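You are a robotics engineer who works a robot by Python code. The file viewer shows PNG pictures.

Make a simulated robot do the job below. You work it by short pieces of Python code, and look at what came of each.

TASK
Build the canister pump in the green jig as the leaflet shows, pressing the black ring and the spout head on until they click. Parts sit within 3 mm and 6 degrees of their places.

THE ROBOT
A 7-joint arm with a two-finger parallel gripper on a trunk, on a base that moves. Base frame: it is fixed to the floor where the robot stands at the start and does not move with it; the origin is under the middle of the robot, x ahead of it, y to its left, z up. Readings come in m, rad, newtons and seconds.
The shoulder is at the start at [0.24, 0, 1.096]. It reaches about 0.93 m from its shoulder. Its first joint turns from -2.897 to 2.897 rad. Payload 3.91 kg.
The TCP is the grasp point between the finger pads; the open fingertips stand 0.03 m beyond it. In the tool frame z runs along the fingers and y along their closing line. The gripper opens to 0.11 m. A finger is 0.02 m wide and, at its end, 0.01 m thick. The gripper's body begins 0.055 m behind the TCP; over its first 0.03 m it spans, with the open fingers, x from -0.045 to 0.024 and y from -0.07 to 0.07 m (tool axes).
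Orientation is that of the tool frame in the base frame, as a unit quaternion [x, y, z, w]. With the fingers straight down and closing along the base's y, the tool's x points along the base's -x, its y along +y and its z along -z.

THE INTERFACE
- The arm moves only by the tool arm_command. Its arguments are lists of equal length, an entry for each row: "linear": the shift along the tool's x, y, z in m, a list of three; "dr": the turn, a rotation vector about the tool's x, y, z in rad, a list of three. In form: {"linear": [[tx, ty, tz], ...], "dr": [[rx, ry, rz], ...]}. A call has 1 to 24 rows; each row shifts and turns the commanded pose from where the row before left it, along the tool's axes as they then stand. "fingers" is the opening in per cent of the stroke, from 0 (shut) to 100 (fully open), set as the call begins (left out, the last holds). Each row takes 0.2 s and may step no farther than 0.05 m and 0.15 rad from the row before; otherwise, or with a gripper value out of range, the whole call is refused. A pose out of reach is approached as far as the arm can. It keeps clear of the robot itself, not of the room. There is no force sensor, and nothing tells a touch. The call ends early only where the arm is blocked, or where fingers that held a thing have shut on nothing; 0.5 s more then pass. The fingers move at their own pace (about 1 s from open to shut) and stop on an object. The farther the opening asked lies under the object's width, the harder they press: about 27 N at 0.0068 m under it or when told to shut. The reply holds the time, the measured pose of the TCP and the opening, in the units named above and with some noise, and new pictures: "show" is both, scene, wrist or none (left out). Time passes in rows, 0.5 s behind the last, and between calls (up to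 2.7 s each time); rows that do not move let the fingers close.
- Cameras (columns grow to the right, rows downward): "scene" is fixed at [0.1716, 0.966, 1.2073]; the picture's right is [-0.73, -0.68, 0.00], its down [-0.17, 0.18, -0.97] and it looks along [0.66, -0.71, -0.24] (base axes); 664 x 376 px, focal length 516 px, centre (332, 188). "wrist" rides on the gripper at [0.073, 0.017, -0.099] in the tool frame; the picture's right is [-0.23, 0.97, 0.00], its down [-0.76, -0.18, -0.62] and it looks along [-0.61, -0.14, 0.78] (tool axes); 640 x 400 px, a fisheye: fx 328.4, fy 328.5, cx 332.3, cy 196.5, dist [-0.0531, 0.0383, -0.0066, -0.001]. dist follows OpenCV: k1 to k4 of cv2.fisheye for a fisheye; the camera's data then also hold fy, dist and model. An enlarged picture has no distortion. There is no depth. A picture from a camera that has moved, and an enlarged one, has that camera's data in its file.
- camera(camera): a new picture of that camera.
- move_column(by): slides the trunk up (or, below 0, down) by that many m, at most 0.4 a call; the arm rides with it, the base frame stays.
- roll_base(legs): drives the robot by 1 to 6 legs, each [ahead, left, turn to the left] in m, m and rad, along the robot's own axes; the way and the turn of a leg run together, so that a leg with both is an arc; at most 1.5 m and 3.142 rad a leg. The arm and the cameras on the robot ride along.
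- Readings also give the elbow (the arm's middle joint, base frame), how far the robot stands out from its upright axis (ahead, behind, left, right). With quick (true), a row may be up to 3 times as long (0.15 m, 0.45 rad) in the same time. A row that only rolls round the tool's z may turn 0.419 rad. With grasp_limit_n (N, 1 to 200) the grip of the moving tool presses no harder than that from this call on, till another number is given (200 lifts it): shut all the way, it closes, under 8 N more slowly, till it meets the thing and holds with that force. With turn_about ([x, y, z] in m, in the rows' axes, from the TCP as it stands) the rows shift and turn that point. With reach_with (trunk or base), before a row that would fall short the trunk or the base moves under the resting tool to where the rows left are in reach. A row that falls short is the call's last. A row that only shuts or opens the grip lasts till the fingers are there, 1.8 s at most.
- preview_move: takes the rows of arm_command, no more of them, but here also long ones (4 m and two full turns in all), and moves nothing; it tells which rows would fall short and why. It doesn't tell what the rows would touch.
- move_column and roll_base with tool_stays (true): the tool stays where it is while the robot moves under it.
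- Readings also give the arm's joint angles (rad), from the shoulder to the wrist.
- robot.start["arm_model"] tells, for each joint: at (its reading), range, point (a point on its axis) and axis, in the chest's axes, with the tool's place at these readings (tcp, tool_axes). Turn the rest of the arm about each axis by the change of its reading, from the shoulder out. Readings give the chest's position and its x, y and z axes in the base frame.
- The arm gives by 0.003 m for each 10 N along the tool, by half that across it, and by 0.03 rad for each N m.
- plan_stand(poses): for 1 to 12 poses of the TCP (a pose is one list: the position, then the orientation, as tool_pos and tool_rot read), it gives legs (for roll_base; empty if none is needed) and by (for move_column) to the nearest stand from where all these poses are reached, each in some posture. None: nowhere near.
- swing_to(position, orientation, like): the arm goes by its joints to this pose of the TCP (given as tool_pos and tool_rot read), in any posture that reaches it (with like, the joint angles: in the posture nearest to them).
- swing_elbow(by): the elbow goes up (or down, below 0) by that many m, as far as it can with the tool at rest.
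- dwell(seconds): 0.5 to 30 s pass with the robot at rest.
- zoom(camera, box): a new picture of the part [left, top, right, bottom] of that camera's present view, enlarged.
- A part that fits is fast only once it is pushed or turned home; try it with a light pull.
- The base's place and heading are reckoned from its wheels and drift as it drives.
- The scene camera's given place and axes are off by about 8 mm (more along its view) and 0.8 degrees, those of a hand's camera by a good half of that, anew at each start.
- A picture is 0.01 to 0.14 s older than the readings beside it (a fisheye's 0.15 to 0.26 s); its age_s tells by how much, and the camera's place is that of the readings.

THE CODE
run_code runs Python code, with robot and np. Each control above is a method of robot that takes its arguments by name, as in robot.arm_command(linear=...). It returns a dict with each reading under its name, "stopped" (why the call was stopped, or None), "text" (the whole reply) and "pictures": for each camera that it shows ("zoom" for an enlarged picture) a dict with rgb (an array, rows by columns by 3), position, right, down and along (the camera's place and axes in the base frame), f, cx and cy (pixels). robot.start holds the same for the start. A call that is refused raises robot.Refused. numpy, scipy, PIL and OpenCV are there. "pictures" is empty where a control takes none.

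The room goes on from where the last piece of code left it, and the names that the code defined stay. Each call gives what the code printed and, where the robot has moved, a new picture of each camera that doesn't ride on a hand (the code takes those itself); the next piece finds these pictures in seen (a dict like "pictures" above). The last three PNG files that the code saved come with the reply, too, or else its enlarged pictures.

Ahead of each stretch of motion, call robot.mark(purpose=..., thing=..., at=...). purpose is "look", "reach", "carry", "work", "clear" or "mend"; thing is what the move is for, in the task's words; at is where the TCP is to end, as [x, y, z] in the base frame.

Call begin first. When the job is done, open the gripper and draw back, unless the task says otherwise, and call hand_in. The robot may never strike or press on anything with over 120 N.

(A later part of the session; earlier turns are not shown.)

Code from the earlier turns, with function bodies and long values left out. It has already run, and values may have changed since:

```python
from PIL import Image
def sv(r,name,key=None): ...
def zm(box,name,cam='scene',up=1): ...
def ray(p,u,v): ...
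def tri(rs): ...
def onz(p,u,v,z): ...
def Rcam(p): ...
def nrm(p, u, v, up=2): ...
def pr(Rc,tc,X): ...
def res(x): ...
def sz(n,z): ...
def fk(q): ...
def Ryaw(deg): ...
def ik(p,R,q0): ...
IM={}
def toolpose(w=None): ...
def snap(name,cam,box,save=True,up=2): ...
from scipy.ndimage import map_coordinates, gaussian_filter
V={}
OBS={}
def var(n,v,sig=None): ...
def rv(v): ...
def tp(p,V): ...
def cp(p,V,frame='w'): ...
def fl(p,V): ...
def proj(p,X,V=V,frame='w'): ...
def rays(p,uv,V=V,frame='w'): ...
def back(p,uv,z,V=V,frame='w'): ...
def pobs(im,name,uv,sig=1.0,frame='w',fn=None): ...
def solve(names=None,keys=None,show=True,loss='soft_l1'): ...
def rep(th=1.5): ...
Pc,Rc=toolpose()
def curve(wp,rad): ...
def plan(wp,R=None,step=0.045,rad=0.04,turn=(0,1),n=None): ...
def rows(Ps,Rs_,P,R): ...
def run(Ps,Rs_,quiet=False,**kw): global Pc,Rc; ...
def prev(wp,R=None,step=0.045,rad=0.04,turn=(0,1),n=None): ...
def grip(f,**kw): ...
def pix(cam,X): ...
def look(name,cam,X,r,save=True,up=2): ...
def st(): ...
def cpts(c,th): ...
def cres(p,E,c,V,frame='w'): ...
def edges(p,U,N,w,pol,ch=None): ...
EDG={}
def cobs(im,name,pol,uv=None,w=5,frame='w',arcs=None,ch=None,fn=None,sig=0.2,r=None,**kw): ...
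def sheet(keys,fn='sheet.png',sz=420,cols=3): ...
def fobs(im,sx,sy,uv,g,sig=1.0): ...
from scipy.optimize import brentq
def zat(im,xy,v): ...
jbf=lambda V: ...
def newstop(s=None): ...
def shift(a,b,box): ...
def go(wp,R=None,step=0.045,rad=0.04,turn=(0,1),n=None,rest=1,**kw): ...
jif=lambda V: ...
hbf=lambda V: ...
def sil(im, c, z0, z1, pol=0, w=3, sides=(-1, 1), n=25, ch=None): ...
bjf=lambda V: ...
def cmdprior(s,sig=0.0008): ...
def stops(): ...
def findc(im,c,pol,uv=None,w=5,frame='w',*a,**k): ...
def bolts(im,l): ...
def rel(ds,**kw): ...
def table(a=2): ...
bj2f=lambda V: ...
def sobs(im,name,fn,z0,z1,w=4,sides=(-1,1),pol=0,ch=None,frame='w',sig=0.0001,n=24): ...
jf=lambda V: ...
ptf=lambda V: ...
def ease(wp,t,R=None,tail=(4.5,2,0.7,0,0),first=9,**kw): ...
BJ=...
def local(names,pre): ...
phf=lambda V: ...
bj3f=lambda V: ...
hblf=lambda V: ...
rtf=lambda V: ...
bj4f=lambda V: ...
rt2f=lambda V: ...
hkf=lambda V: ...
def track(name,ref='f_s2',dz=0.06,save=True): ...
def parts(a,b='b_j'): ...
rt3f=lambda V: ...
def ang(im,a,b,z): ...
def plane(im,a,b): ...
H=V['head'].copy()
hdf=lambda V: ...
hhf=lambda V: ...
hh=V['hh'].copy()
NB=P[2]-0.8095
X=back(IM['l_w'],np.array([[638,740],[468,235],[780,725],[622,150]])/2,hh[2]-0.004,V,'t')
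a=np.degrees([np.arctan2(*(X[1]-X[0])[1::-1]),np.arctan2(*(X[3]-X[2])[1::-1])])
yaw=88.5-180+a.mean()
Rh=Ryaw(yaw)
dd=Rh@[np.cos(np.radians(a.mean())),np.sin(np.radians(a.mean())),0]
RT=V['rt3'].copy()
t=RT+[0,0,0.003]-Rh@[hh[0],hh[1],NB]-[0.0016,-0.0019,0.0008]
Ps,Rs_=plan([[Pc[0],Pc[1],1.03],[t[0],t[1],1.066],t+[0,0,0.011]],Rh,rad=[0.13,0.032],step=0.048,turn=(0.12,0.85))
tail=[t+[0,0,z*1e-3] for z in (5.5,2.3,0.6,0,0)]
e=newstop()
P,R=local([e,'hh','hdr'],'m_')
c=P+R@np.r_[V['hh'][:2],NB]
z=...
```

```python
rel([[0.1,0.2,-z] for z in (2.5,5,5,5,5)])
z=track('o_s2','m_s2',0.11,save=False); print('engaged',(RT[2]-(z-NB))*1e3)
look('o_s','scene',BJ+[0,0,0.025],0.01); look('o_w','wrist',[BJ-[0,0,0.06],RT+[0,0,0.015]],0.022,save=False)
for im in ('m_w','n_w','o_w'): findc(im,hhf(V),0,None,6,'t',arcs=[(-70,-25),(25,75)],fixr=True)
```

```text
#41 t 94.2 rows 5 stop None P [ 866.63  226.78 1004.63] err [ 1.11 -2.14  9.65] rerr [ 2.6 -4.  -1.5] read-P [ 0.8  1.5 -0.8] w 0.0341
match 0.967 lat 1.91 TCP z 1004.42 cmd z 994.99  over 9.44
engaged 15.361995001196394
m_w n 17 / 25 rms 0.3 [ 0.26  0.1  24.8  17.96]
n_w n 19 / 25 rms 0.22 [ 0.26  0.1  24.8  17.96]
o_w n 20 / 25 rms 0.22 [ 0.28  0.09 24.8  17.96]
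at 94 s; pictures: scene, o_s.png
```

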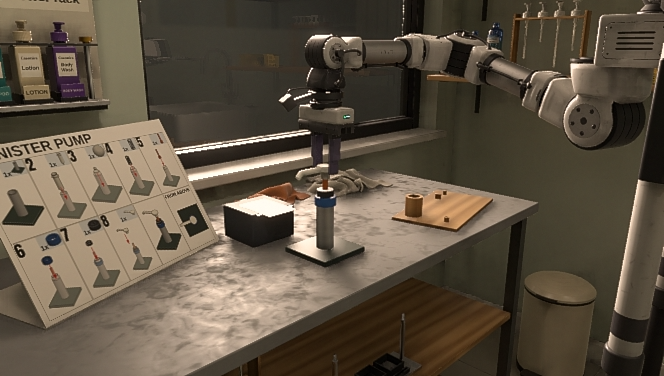

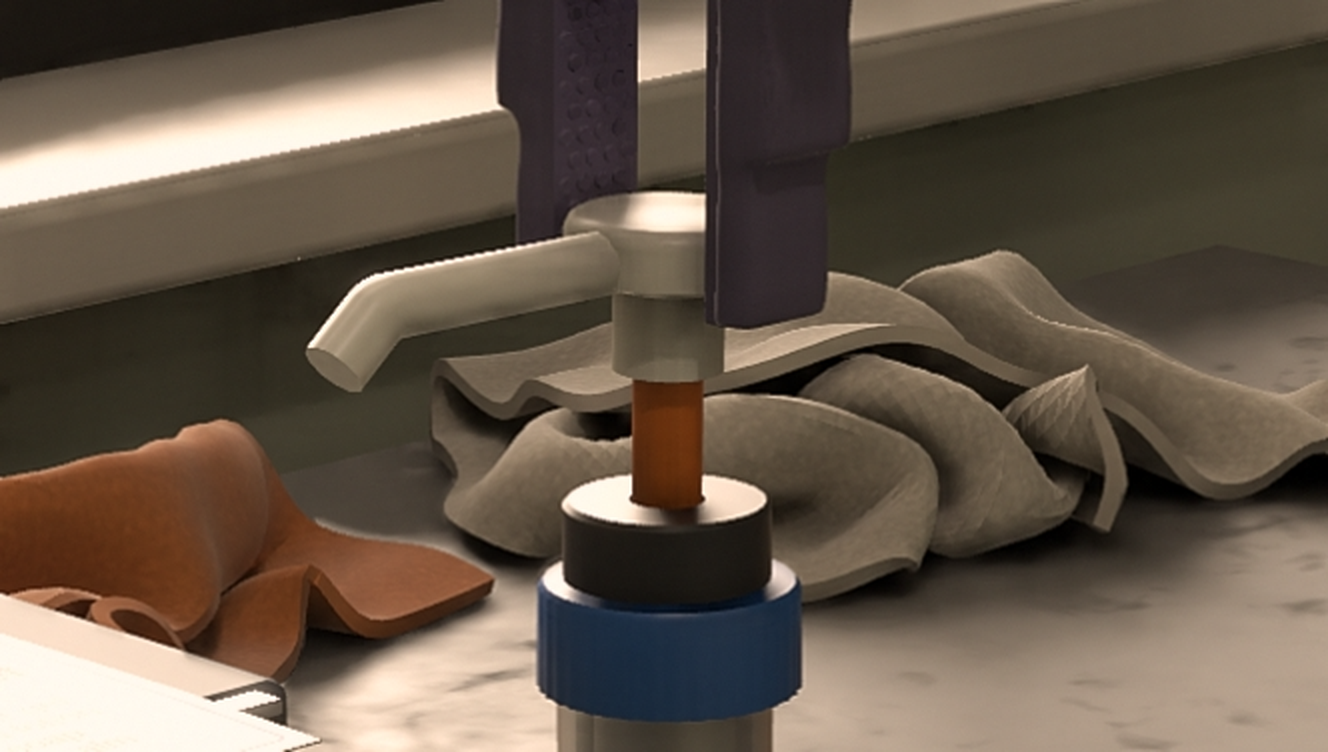

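```python
def avg(cam,box,n=8):
    ps=[list(robot.zoom(camera=cam,box=box)['pictures'].values())[0] for _ in range(n)]
    print('noise',np.std(ps[0]['rgb'].astype(float)-ps[1]['rgb']),ps[0]['f']); return np.mean([p['rgb'].astype(float) for p in ps],0),ps[0]
def enh(a,s1=1.0,s2=8,g=25):
    l=np.log(a[...,0]+5); h=gaussian_filter(l,s1)-gaussian_filter(l,(s2,s1)); return np.clip(128+h*128*g,0,255).astype(np.uint8)
u=pix('wrist',[RT[0]+0.002,RT[1],0.941])[0].round(); WB=[float(v) for v in (u[0]-35,u[1]-35,u[0]+35,u[1]+35)]
u=pix('scene',[RT[0],RT[1],0.95])[0].round(); SB=[float(v) for v in (u[0]-55,u[1]-31,u[0]+55,u[1]+31)]
wa,wp0=avg('wrist',WB); sa,sp0=avg('scene',SB)
Image.fromarray(np.hstack([wa.astype(np.uint8),np.repeat(enh(wa,1.5,14)[...,None],3,2)])).save('p1.png')
c=sa[130:250,280:390]; Image.fromarray(np.hstack([c.astype(np.uint8),np.repeat(enh(c,0.7,5)[...,None],3,2)])).resize((1320,720),Image.BICUBIC).save('p2.png')
```

```text
noise 1.336302648318371 2387.5
noise 1.0728464067962153 3117.9
at 94 s; pictures: p1.png, p2.png
```

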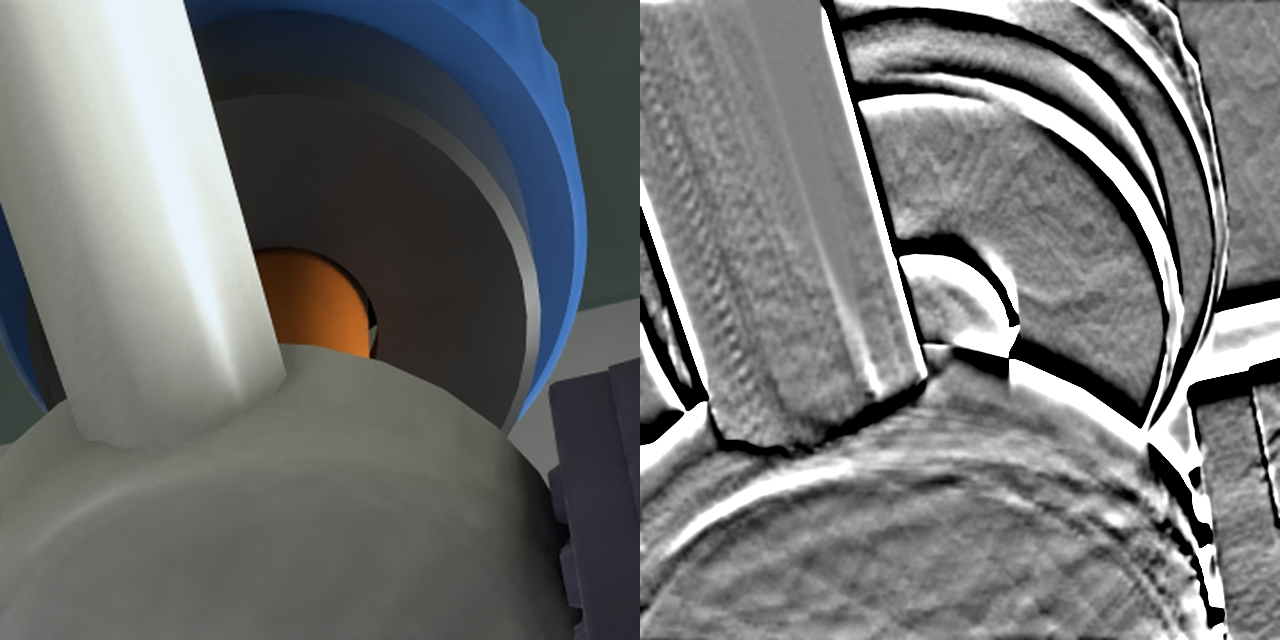

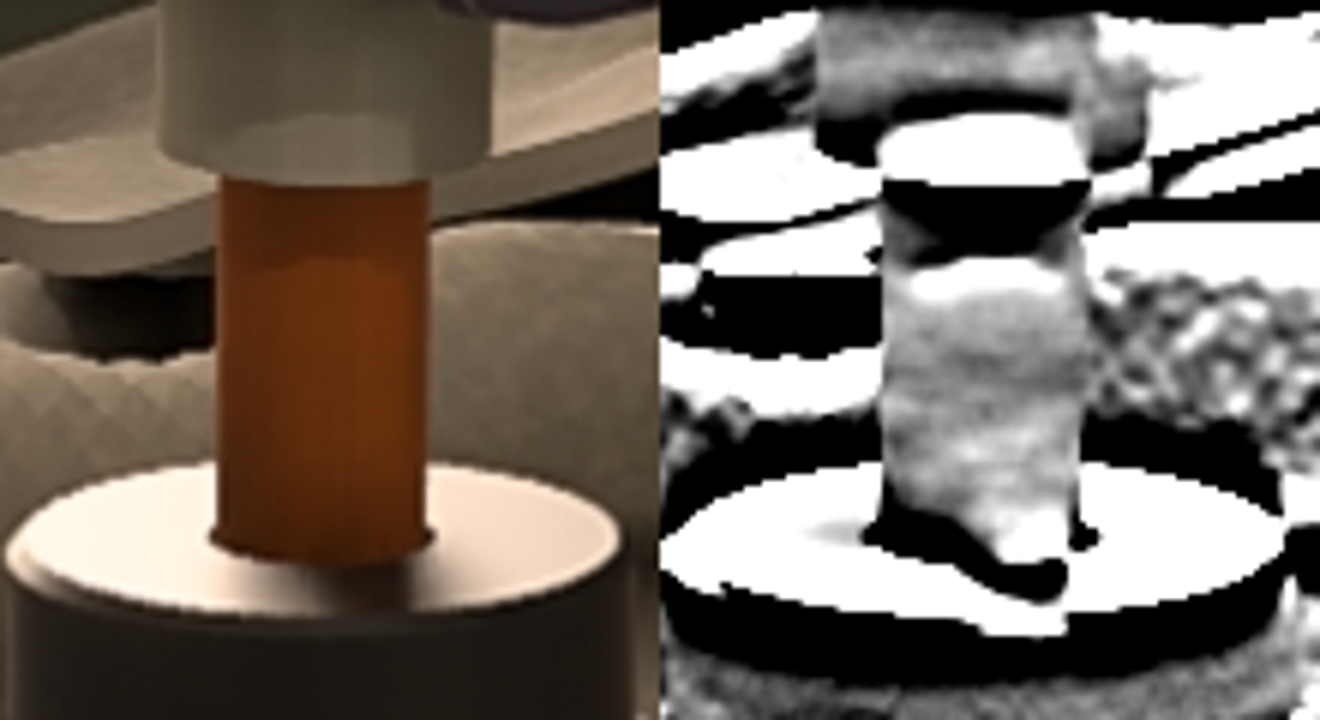

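```python
robot.mark(purpose='work',thing='spout head',at=[0.8678,0.2273,1.007])
rel([[-0.2,-0.5,z] for z in (4,8,10.7,11.6,11.6,11.6)])
z=track('p_s2','m_s2',0.11,save=False); print('engaged',(RT[2]-(z-NB))*1e3)
look('p_s','scene',BJ+[0,0,0.025],0.01)
wb,wp1=avg('wrist',WB)
Image.fromarray(np.hstack([wa[220:380,260:420],wb[220:380,260:420]]).astype(np.uint8)).resize((1280,640),Image.BICUBIC).save('p1.png')
```

```text
#42 t 95.5 rows 6 stop None P [ 866.28  227.26 1006.93] err [ 0.96 -1.16  0.35] rerr [-0.6 -0.7 -1.8] read-P [0.2 0.4 0.6] w 0.0341
match 0.971 lat 1.38 TCP z 1007.11 cmd z 1006.59  over 0.53
engaged 12.67314267732711
noise 3.9412334024141202 2387.5
at 96 s; pictures: scene, p_s.png, p1.png
```

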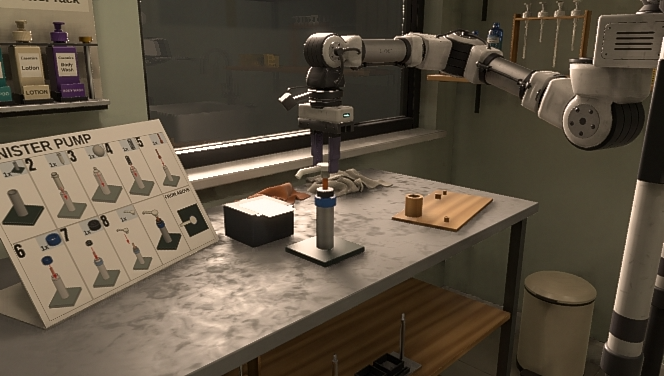

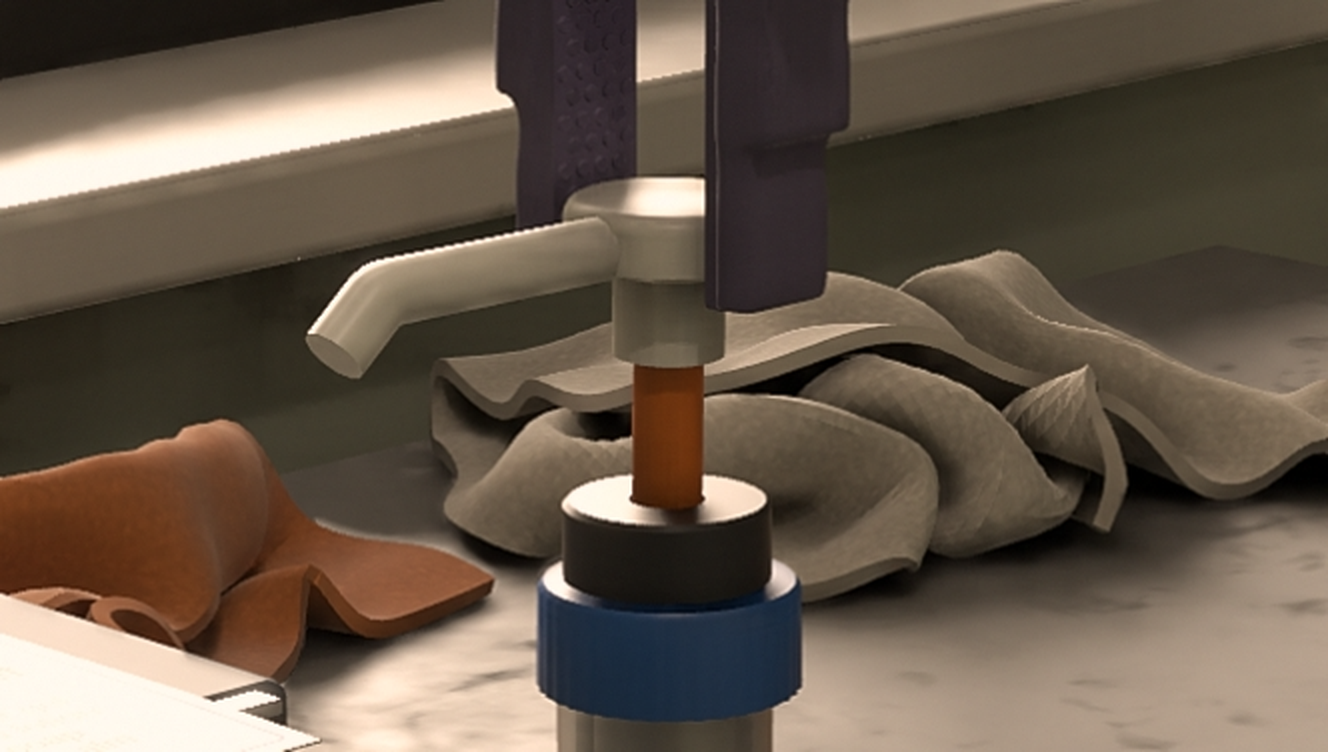

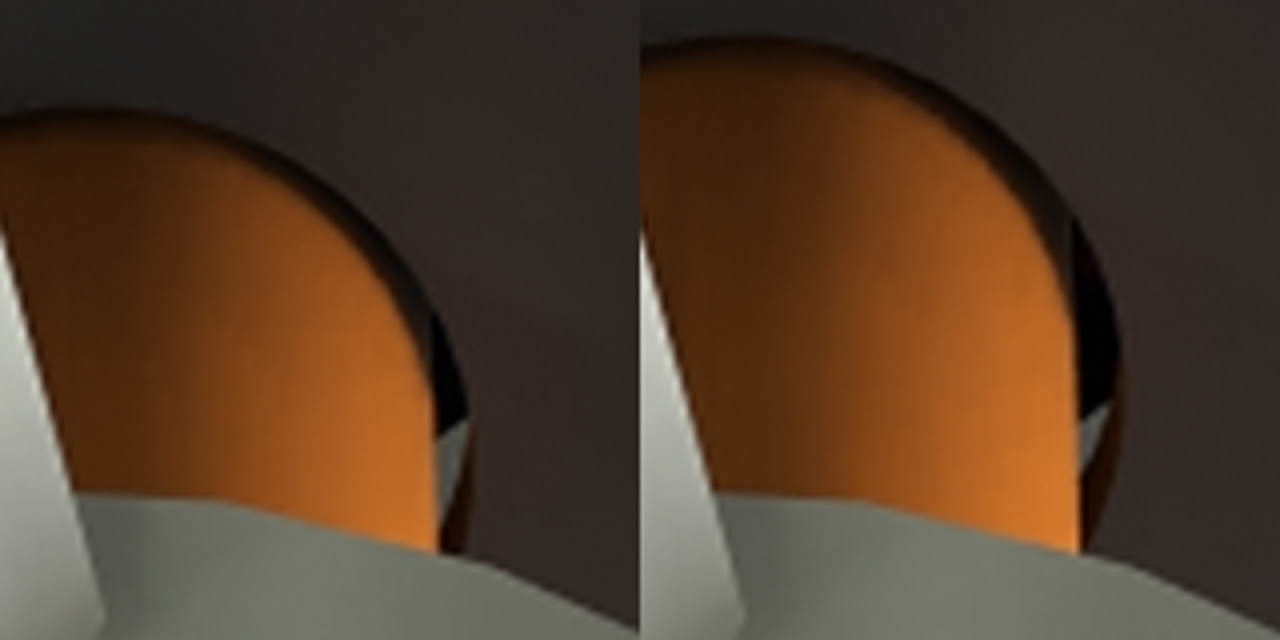

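```python
def edgez(p,uv,r,ax):
    q=dict(p); q.update(cam='wrist',stop=-1); q['P'],q['R']=toolpose(p)
    f=lambda z:np.linalg.norm(back(q,np.array(uv),z,V,'t')[0,:2]-ax)-r
    return brentq(f,0.075,0.11)
ax=V['hh'][:2]
for nm,p,uv,zt in [('pressed',wp0,(260+450/4,220+432/4),1004.42),('pulled',wp1,(260+452/4,220+412/4),1007.11)]:
    z=edgez(p,uv,0.0115,ax)*1e3; print(nm,'piston edge below TCP',round(z,2),'world z',round(zt-z,2),'rod in socket',round(NB*1e3-(z-60.0),2))
wb,wp1=avg('wrist',WB)
g=lambda a:(255*(np.clip(a/120,0,1))**0.5).astype(np.uint8)
Image.fromarray(np.hstack([g(wa[280:360,330:410]),g(wb[280:360,330:410])])).resize((1280,640),Image.BICUBIC).save('p1.png')
p=IM['n_w']; Image.fromarray(g(p['rgb'][255:315,340:400].astype(float))).resize((720,720),Image.BICUBIC).save('p2.png')
```

```text
pressed piston edge below TCP 87.81 world z 916.61 rod in socket 14.43
pulled piston edge below TCP 88.67 world z 918.44 rod in socket 13.57
noise 1.0813782664799656 2387.5
at 96 s; pictures: p1.png, p2.png
```

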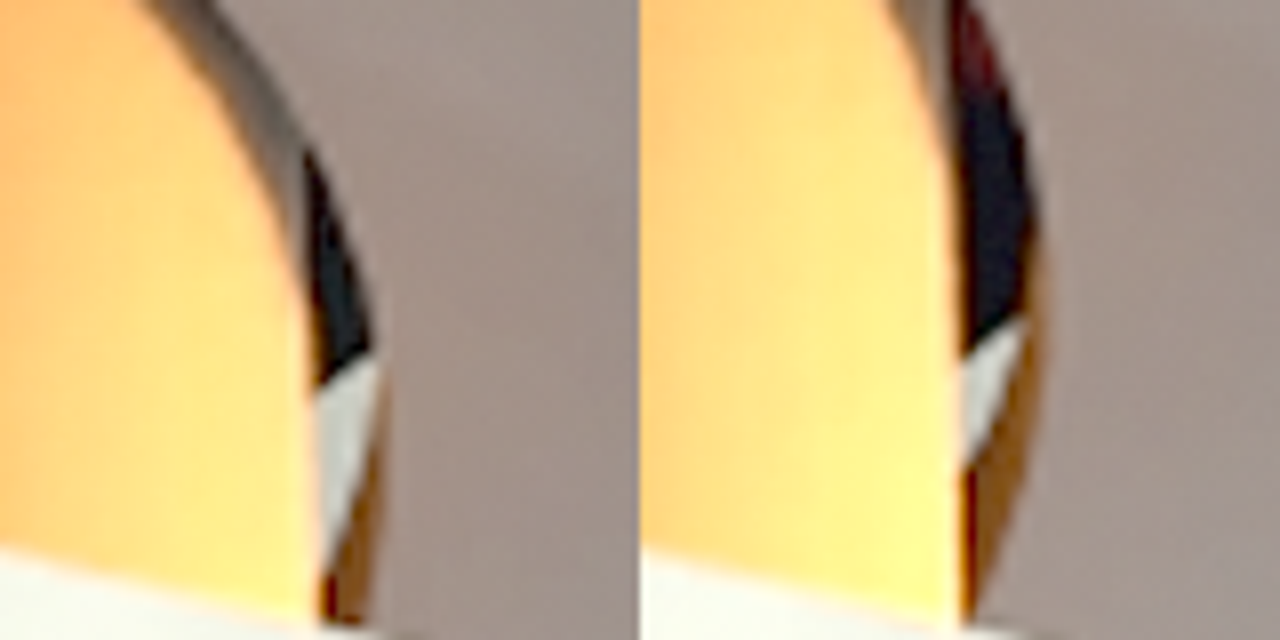

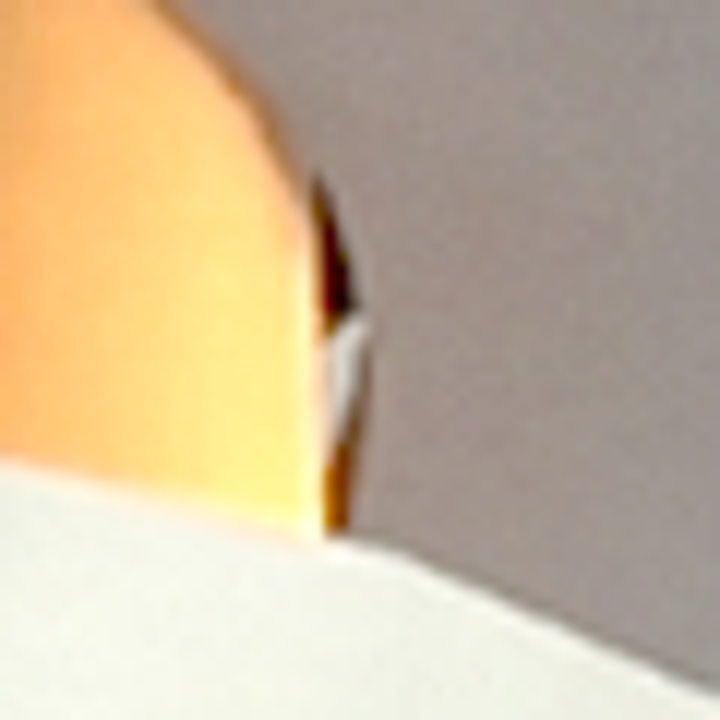

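```python
rel([[0,0,z] for z in (1.5,1.5,1.5)])
z=track('q_s2','m_s2',0.11,save=False); print('engaged',(RT[2]-(z-NB))*1e3)
wc,wp2=avg('wrist',WB); wc,wp2=avg('wrist',WB)
Image.fromarray(np.hstack([g(w_[270:360,340:400]) for w_ in (wa,wb,wc)])).resize((1440,720),Image.BICUBIC).save('p1.png')
```

```text
#43 t 96.2 rows 3 stop None P [ 868.16  225.67 1008.39] err [ 2.84 -2.75  0.3 ] rerr [-0.7  1.9 -2.6] read-P [-0.4  1.3  0.8] w 0.0341
match 0.971 lat 1.27 TCP z 1008.76 cmd z 1008.09  over 0.67
engaged 11.029632772580843
noise 1.3555359077626767 2387.5
noise 1.5530854250432558 2387.5
at 96 s; pictures: scene, p1.png
```

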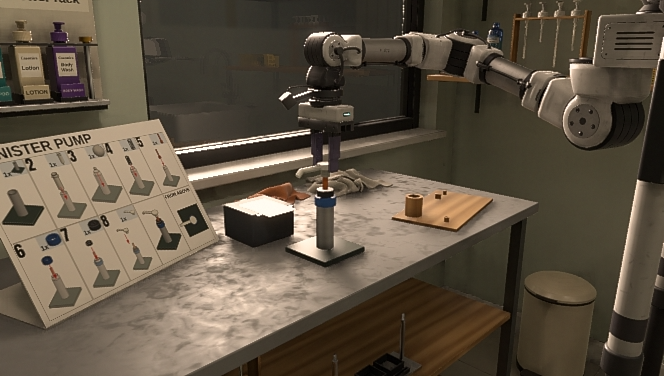

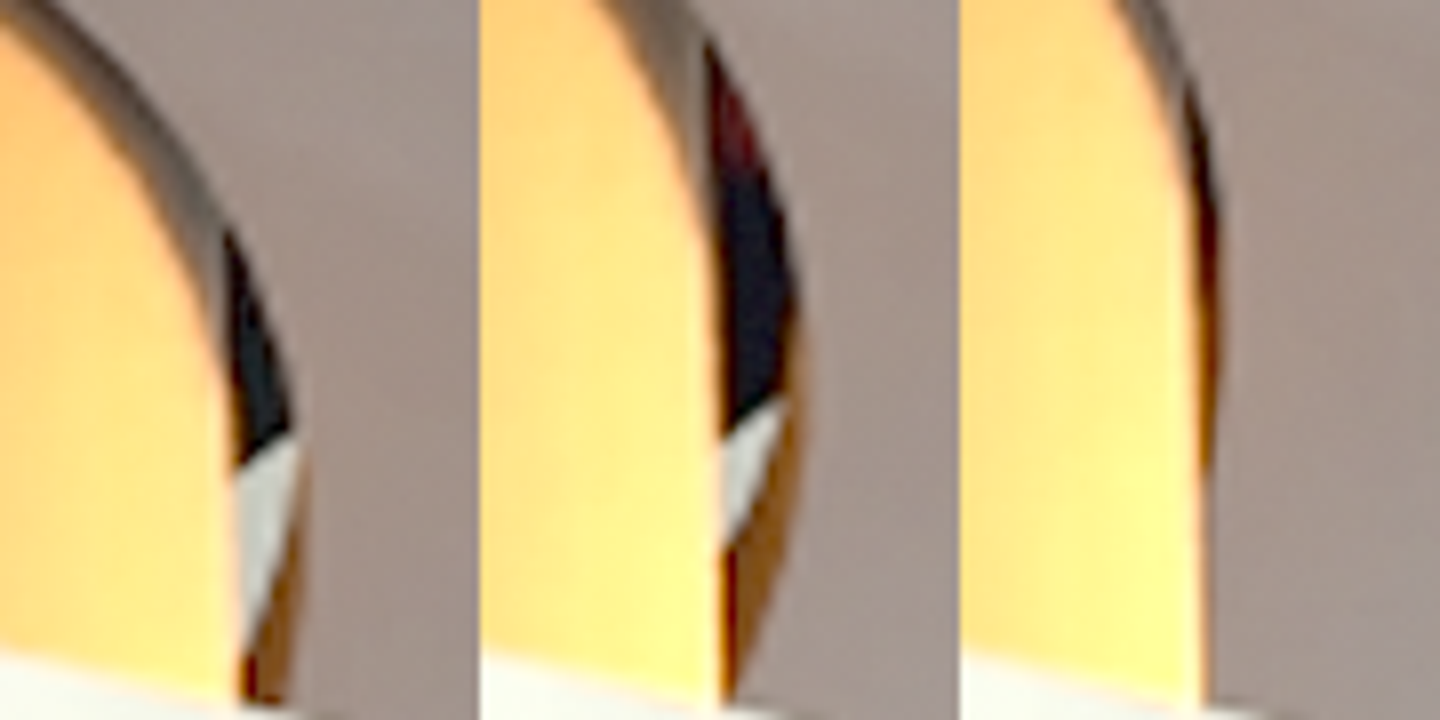

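```python
for nm,a_,p,zt in [('wa',wa,wp0,1.00442),('wb',wb,wp1,1.00711),('wc',wc,wp2,1.00876),('n_w',None,None,1.00537)]:
    if a_ is not None:
        q=dict(p); q.update(cam='wrist',stop=-1,rgb=a_.round().astype(np.uint8)); q['P'],q['R']=toolpose(p); IM[nm]=q
    sobs(nm,'rodt',lambda V:np.r_[V['hh'][:2],0.006],0.0615,0.066,w=5,sides=(1,),pol=-1,ch=[1,0,-1],frame='t',n=12); OBS.pop((nm,'rodt'),None)
    findc(nm,[0,0,zt-0.9391,0.0167],1,None,8,'t',arcs=[(15,125)],fixr=True)
sheet([k for k in EDG if k[1]=='rodt'],cols=4,sz=300)
Image.fromarray(np.hstack([wb,wc]).astype(np.uint8)).save('p1.png')
```

```text
wa rodt  side1 n12 off 0.05
wa n 21 / 28 rms 0.24 [ 0.24  0.31 65.32 16.7 ]
wb rodt  side1 n12 off 0.12
wb n 22 / 28 rms 0.24 [ 0.31  0.59 68.01 16.7 ]
wc rodt  side1 n12 off 0.11
wc n 21 / 28 rms 0.22 [ 0.55  0.13 69.66 16.7 ]
n_w rodt  side1 n12 off 0.15
n_w n 23 / 28 rms 0.14 [-0.01  0.3  66.27 16.7 ]
at 96 s; pictures: sheet.png, p1.png
```

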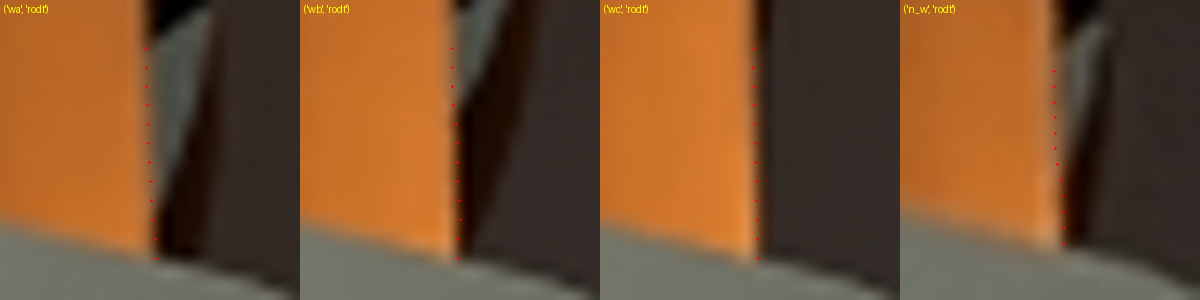

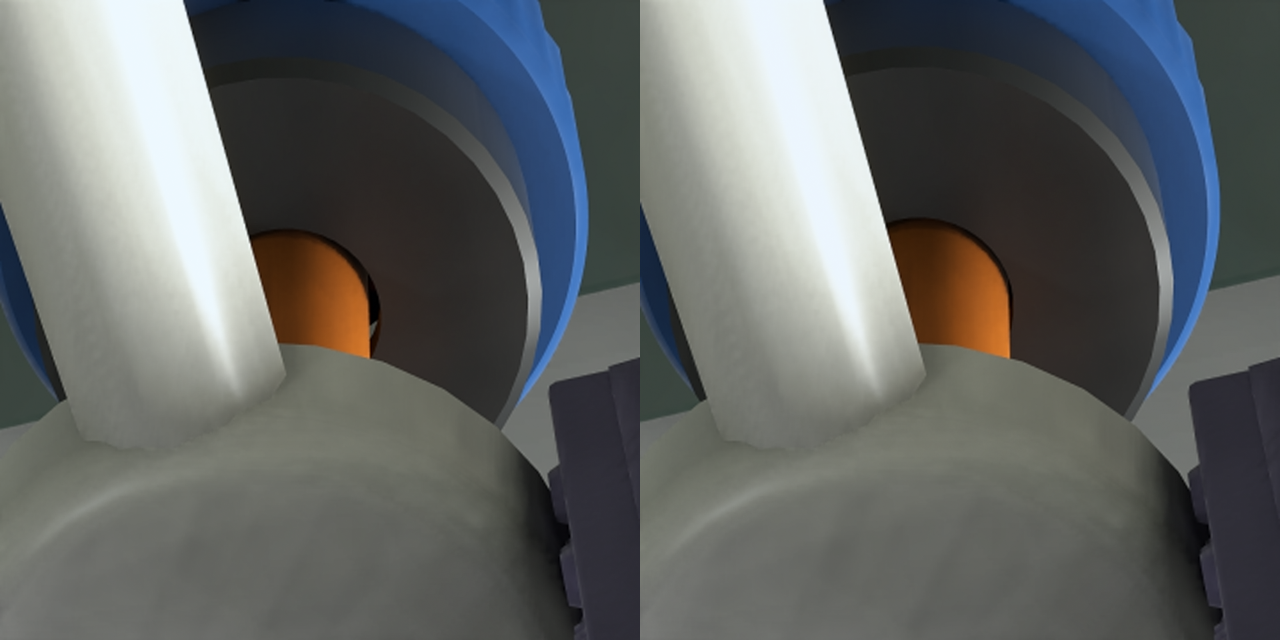

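```python
robot.mark(purpose='work',thing='spout head',at=[0.8678,0.2273,1.006])
rel([[0,0.2,-z] for z in (2.2,3.8)])
robot.mark(purpose='clear',thing='spout head',at=[0.78,0.2,1.11])
grip(100)
look('r_w','wrist',[RT+[0,0,0.005],RT+[0,0.045,0]],0.03); look('r_s2','scene',BJ+[0,0,0.11],0.01,save=False)
go([[Pc[0],Pc[1],1.085],[0.78,0.2,1.11]],rad=0.04,rest=0)
look('z_s','scene',[[0.868,0.25,0.81],[0.868,0.25,0.99]],0.02); look('z_s6','scene',BJ+[0,0,0.025],0.01)
```

```text
#44 t 96.8 rows 2 stop None P [ 867.13  226.91 1005.66] err [ 1.81 -1.72  1.37] rerr [ 0.9  1.  -1.6] read-P [ 0.7  0.4 -0.6] w 0.0341
#45 t 98.0 rows 1 stop None P [ 867.11  226.83 1005.75] err [ 1.79 -1.8   1.46] rerr [ 1.   1.1 -1.7] read-P [ 0.7  0.4 -0.5] w 0.1098
#46 t 100.0 rows 7 stop None P [ 780.88  196.78 1111.19] err [ 0.88 -3.22  1.19] rerr [-1.5 -0.9 -2.1] read-P [-0.5  1.4 -0.6] w 0.1098
at 100 s; pictures: scene, r_w.png, z_s.png, z_s6.png
```

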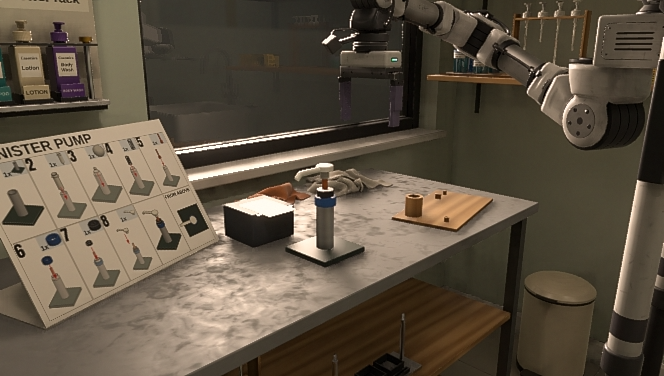

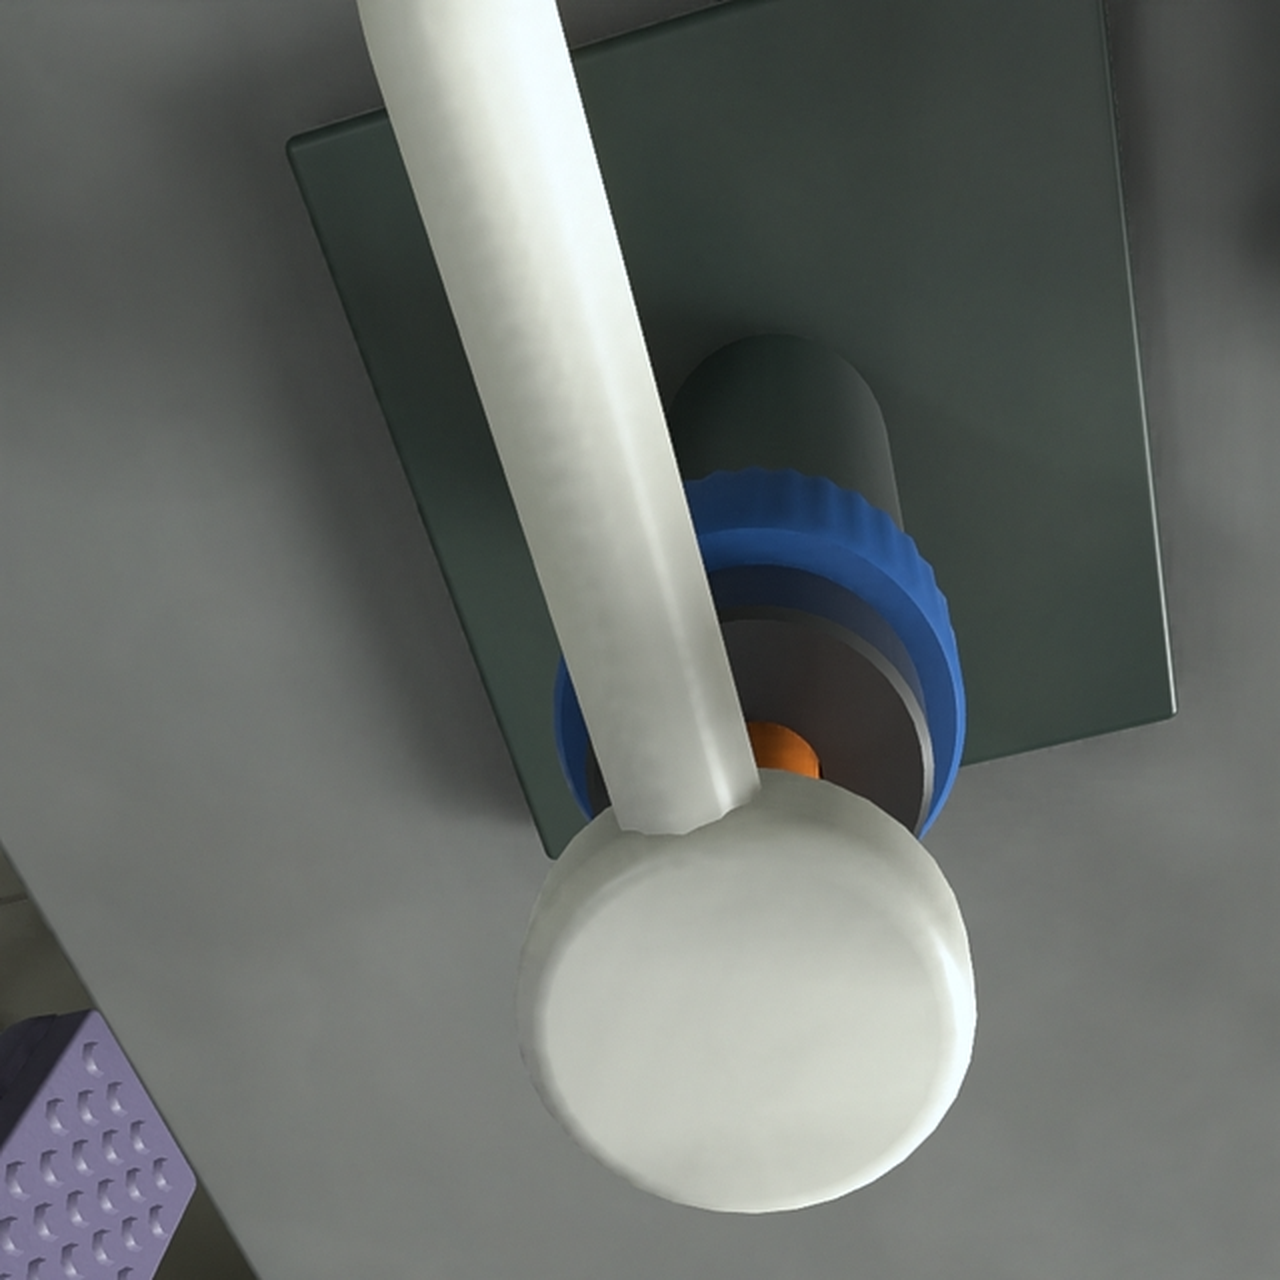

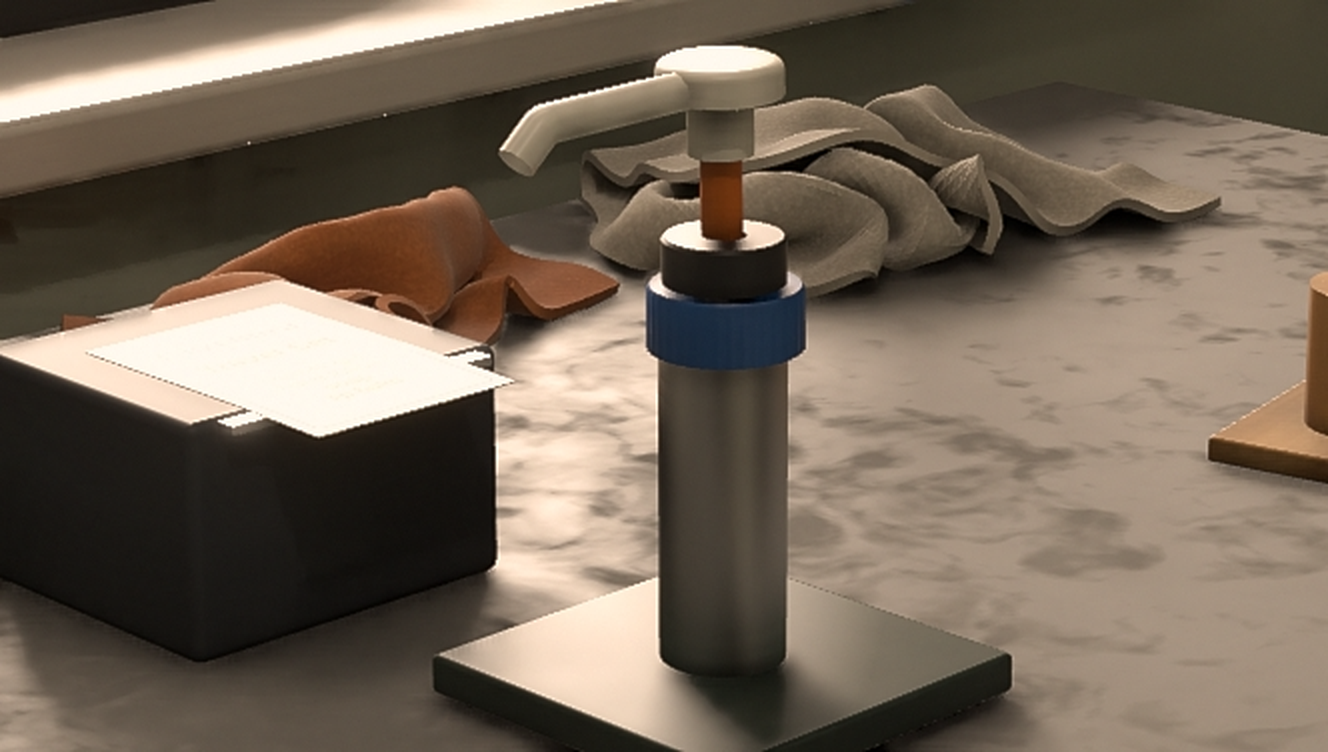

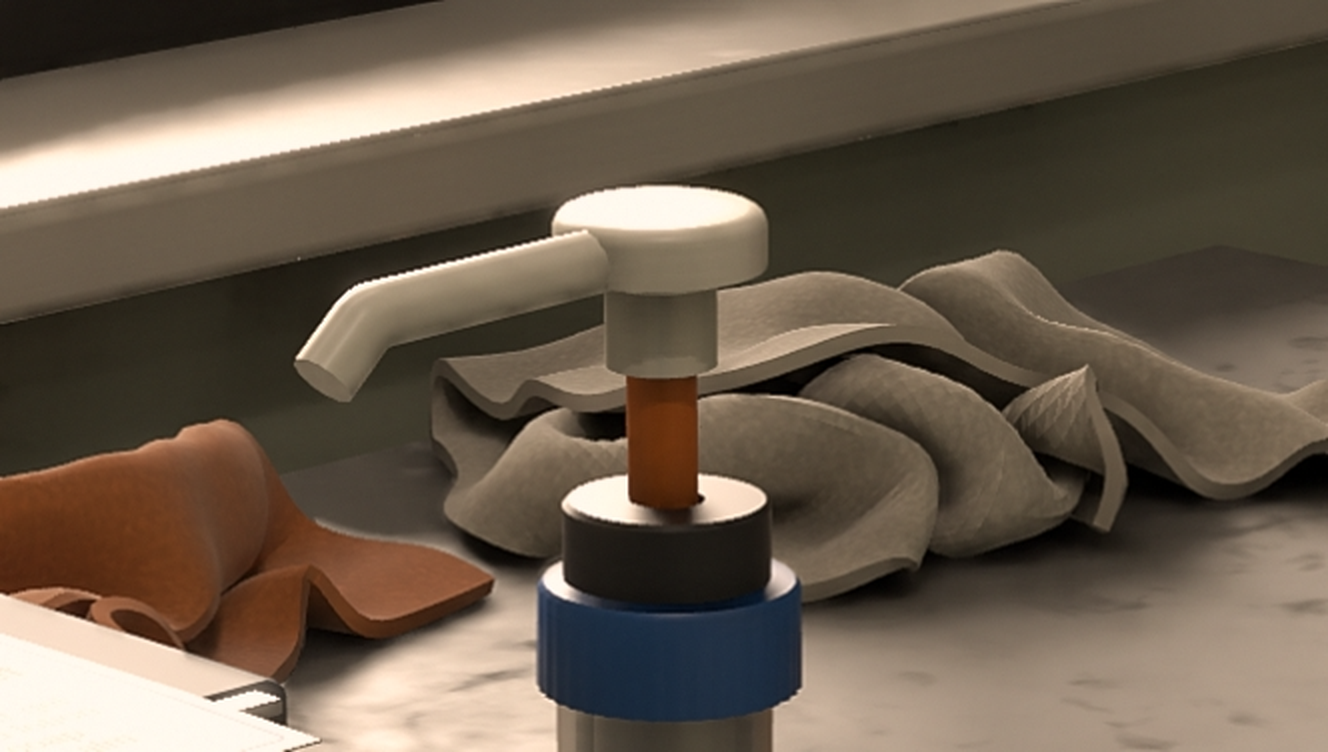

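```python
J=V['jig']; a_,p=avg('scene',SB); q=dict(p); q.update(cam='scene',stop=-1,rgb=a_.round().astype(np.uint8)); q['P'],q['R']=toolpose(); IM['fin']=q
L=[]
for r_,z0,z1 in [(0.0185,0.895,0.9),(0.0177,0.929,0.936),(0.006,0.946,0.951),(0.006,0.953,0.959),(0.0096,0.965,0.970),(0.0096,0.971,0.976)]:
    o=sil('fin',[J[0],J[1],r_],z0,z1,w=5,n=12); L.append(((z0+z1)/2,(o[0][0]+o[1][0])/2))
sil('fin',[J[0],J[1],0.017],0.982,0.987,w=4,sides=(1,),n=10)
L=np.array(L[2:]); k=np.polyfit(L[:,0],L[:,1],1); print('lean',np.degrees(k[0]/0.70),'line residual mm',(L[:,1]-np.polyval(k,L[:,0]))*1e3)
look('z_w','wrist',[[0.868,0.227,0.93],[0.868,0.227,0.99],[0.87,0.30,0.98]],0.025)
print('spout',ang('r_w',(600,760),(385,110),0.984),ang('r_w',(750,745),(570,55),0.984),'jig',ang('r_w',(545,845),(288,160),0.8135),ang('r_w',(1177,700),(1107,10),0.8135))
print('neck bottom z',zat('z_s6',[0.868,0.2285],367),'ring top',zat('z_s6',J,499))
```

```text
noise 1.073244838917803 3117.9
fin z 0.895-0.900 lat -0.05 r 18.47 -18.52(0.04,12) 18.42(0.02,12) l [-0.728  -0.6856]
fin z 0.929-0.936 lat 0.48 r 17.48 -16.99(0.19,12) 17.96(0.19,12) l [-0.728  -0.6856]
fin z 0.946-0.951 lat -0.39 r 5.91 -6.30(0.40,12) 5.52(0.02,12) l [-0.728  -0.6856]
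fin z 0.953-0.959 lat -0.57 r 6.01 -6.57(0.14,12) 5.44(0.19,12) l [-0.728  -0.6856]
fin z 0.965-0.970 lat -0.56 r 9.36 -9.92(0.19,12) 8.80(0.01,12) l [-0.728  -0.6856]
fin z 0.971-0.976 lat -0.82 r 9.58 -10.40(0.16,12) 8.76(0.24,12) l [-0.728  -0.6856]
fin 17.22(0.02,10)
lean -1.135843897096862 line residual mm [ 0.0127 -0.0553  0.1083 -0.0657]
spout 88.23958162802802 87.79427959316064 jig 88.74499541360532 88.38381788201185
neck bottom z 0.9623341172654198 ring top 0.9390348461360509
at 100 s; pictures: z_w.png
```

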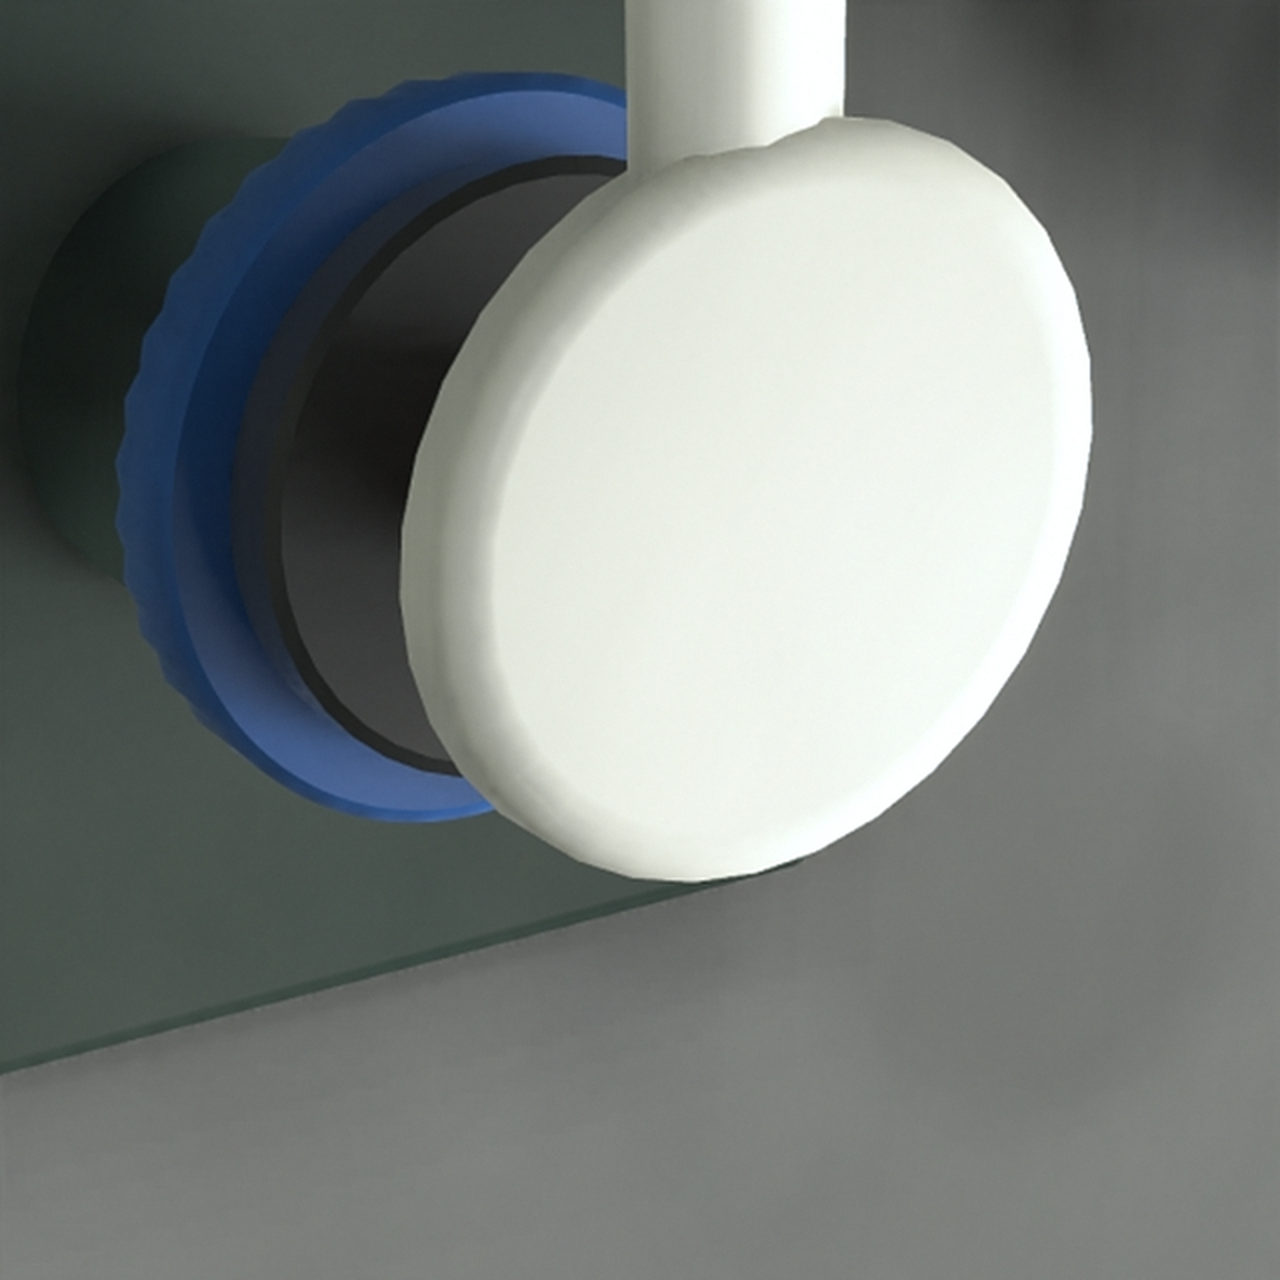

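Request:
hand_in()

```text
Handed in.
```

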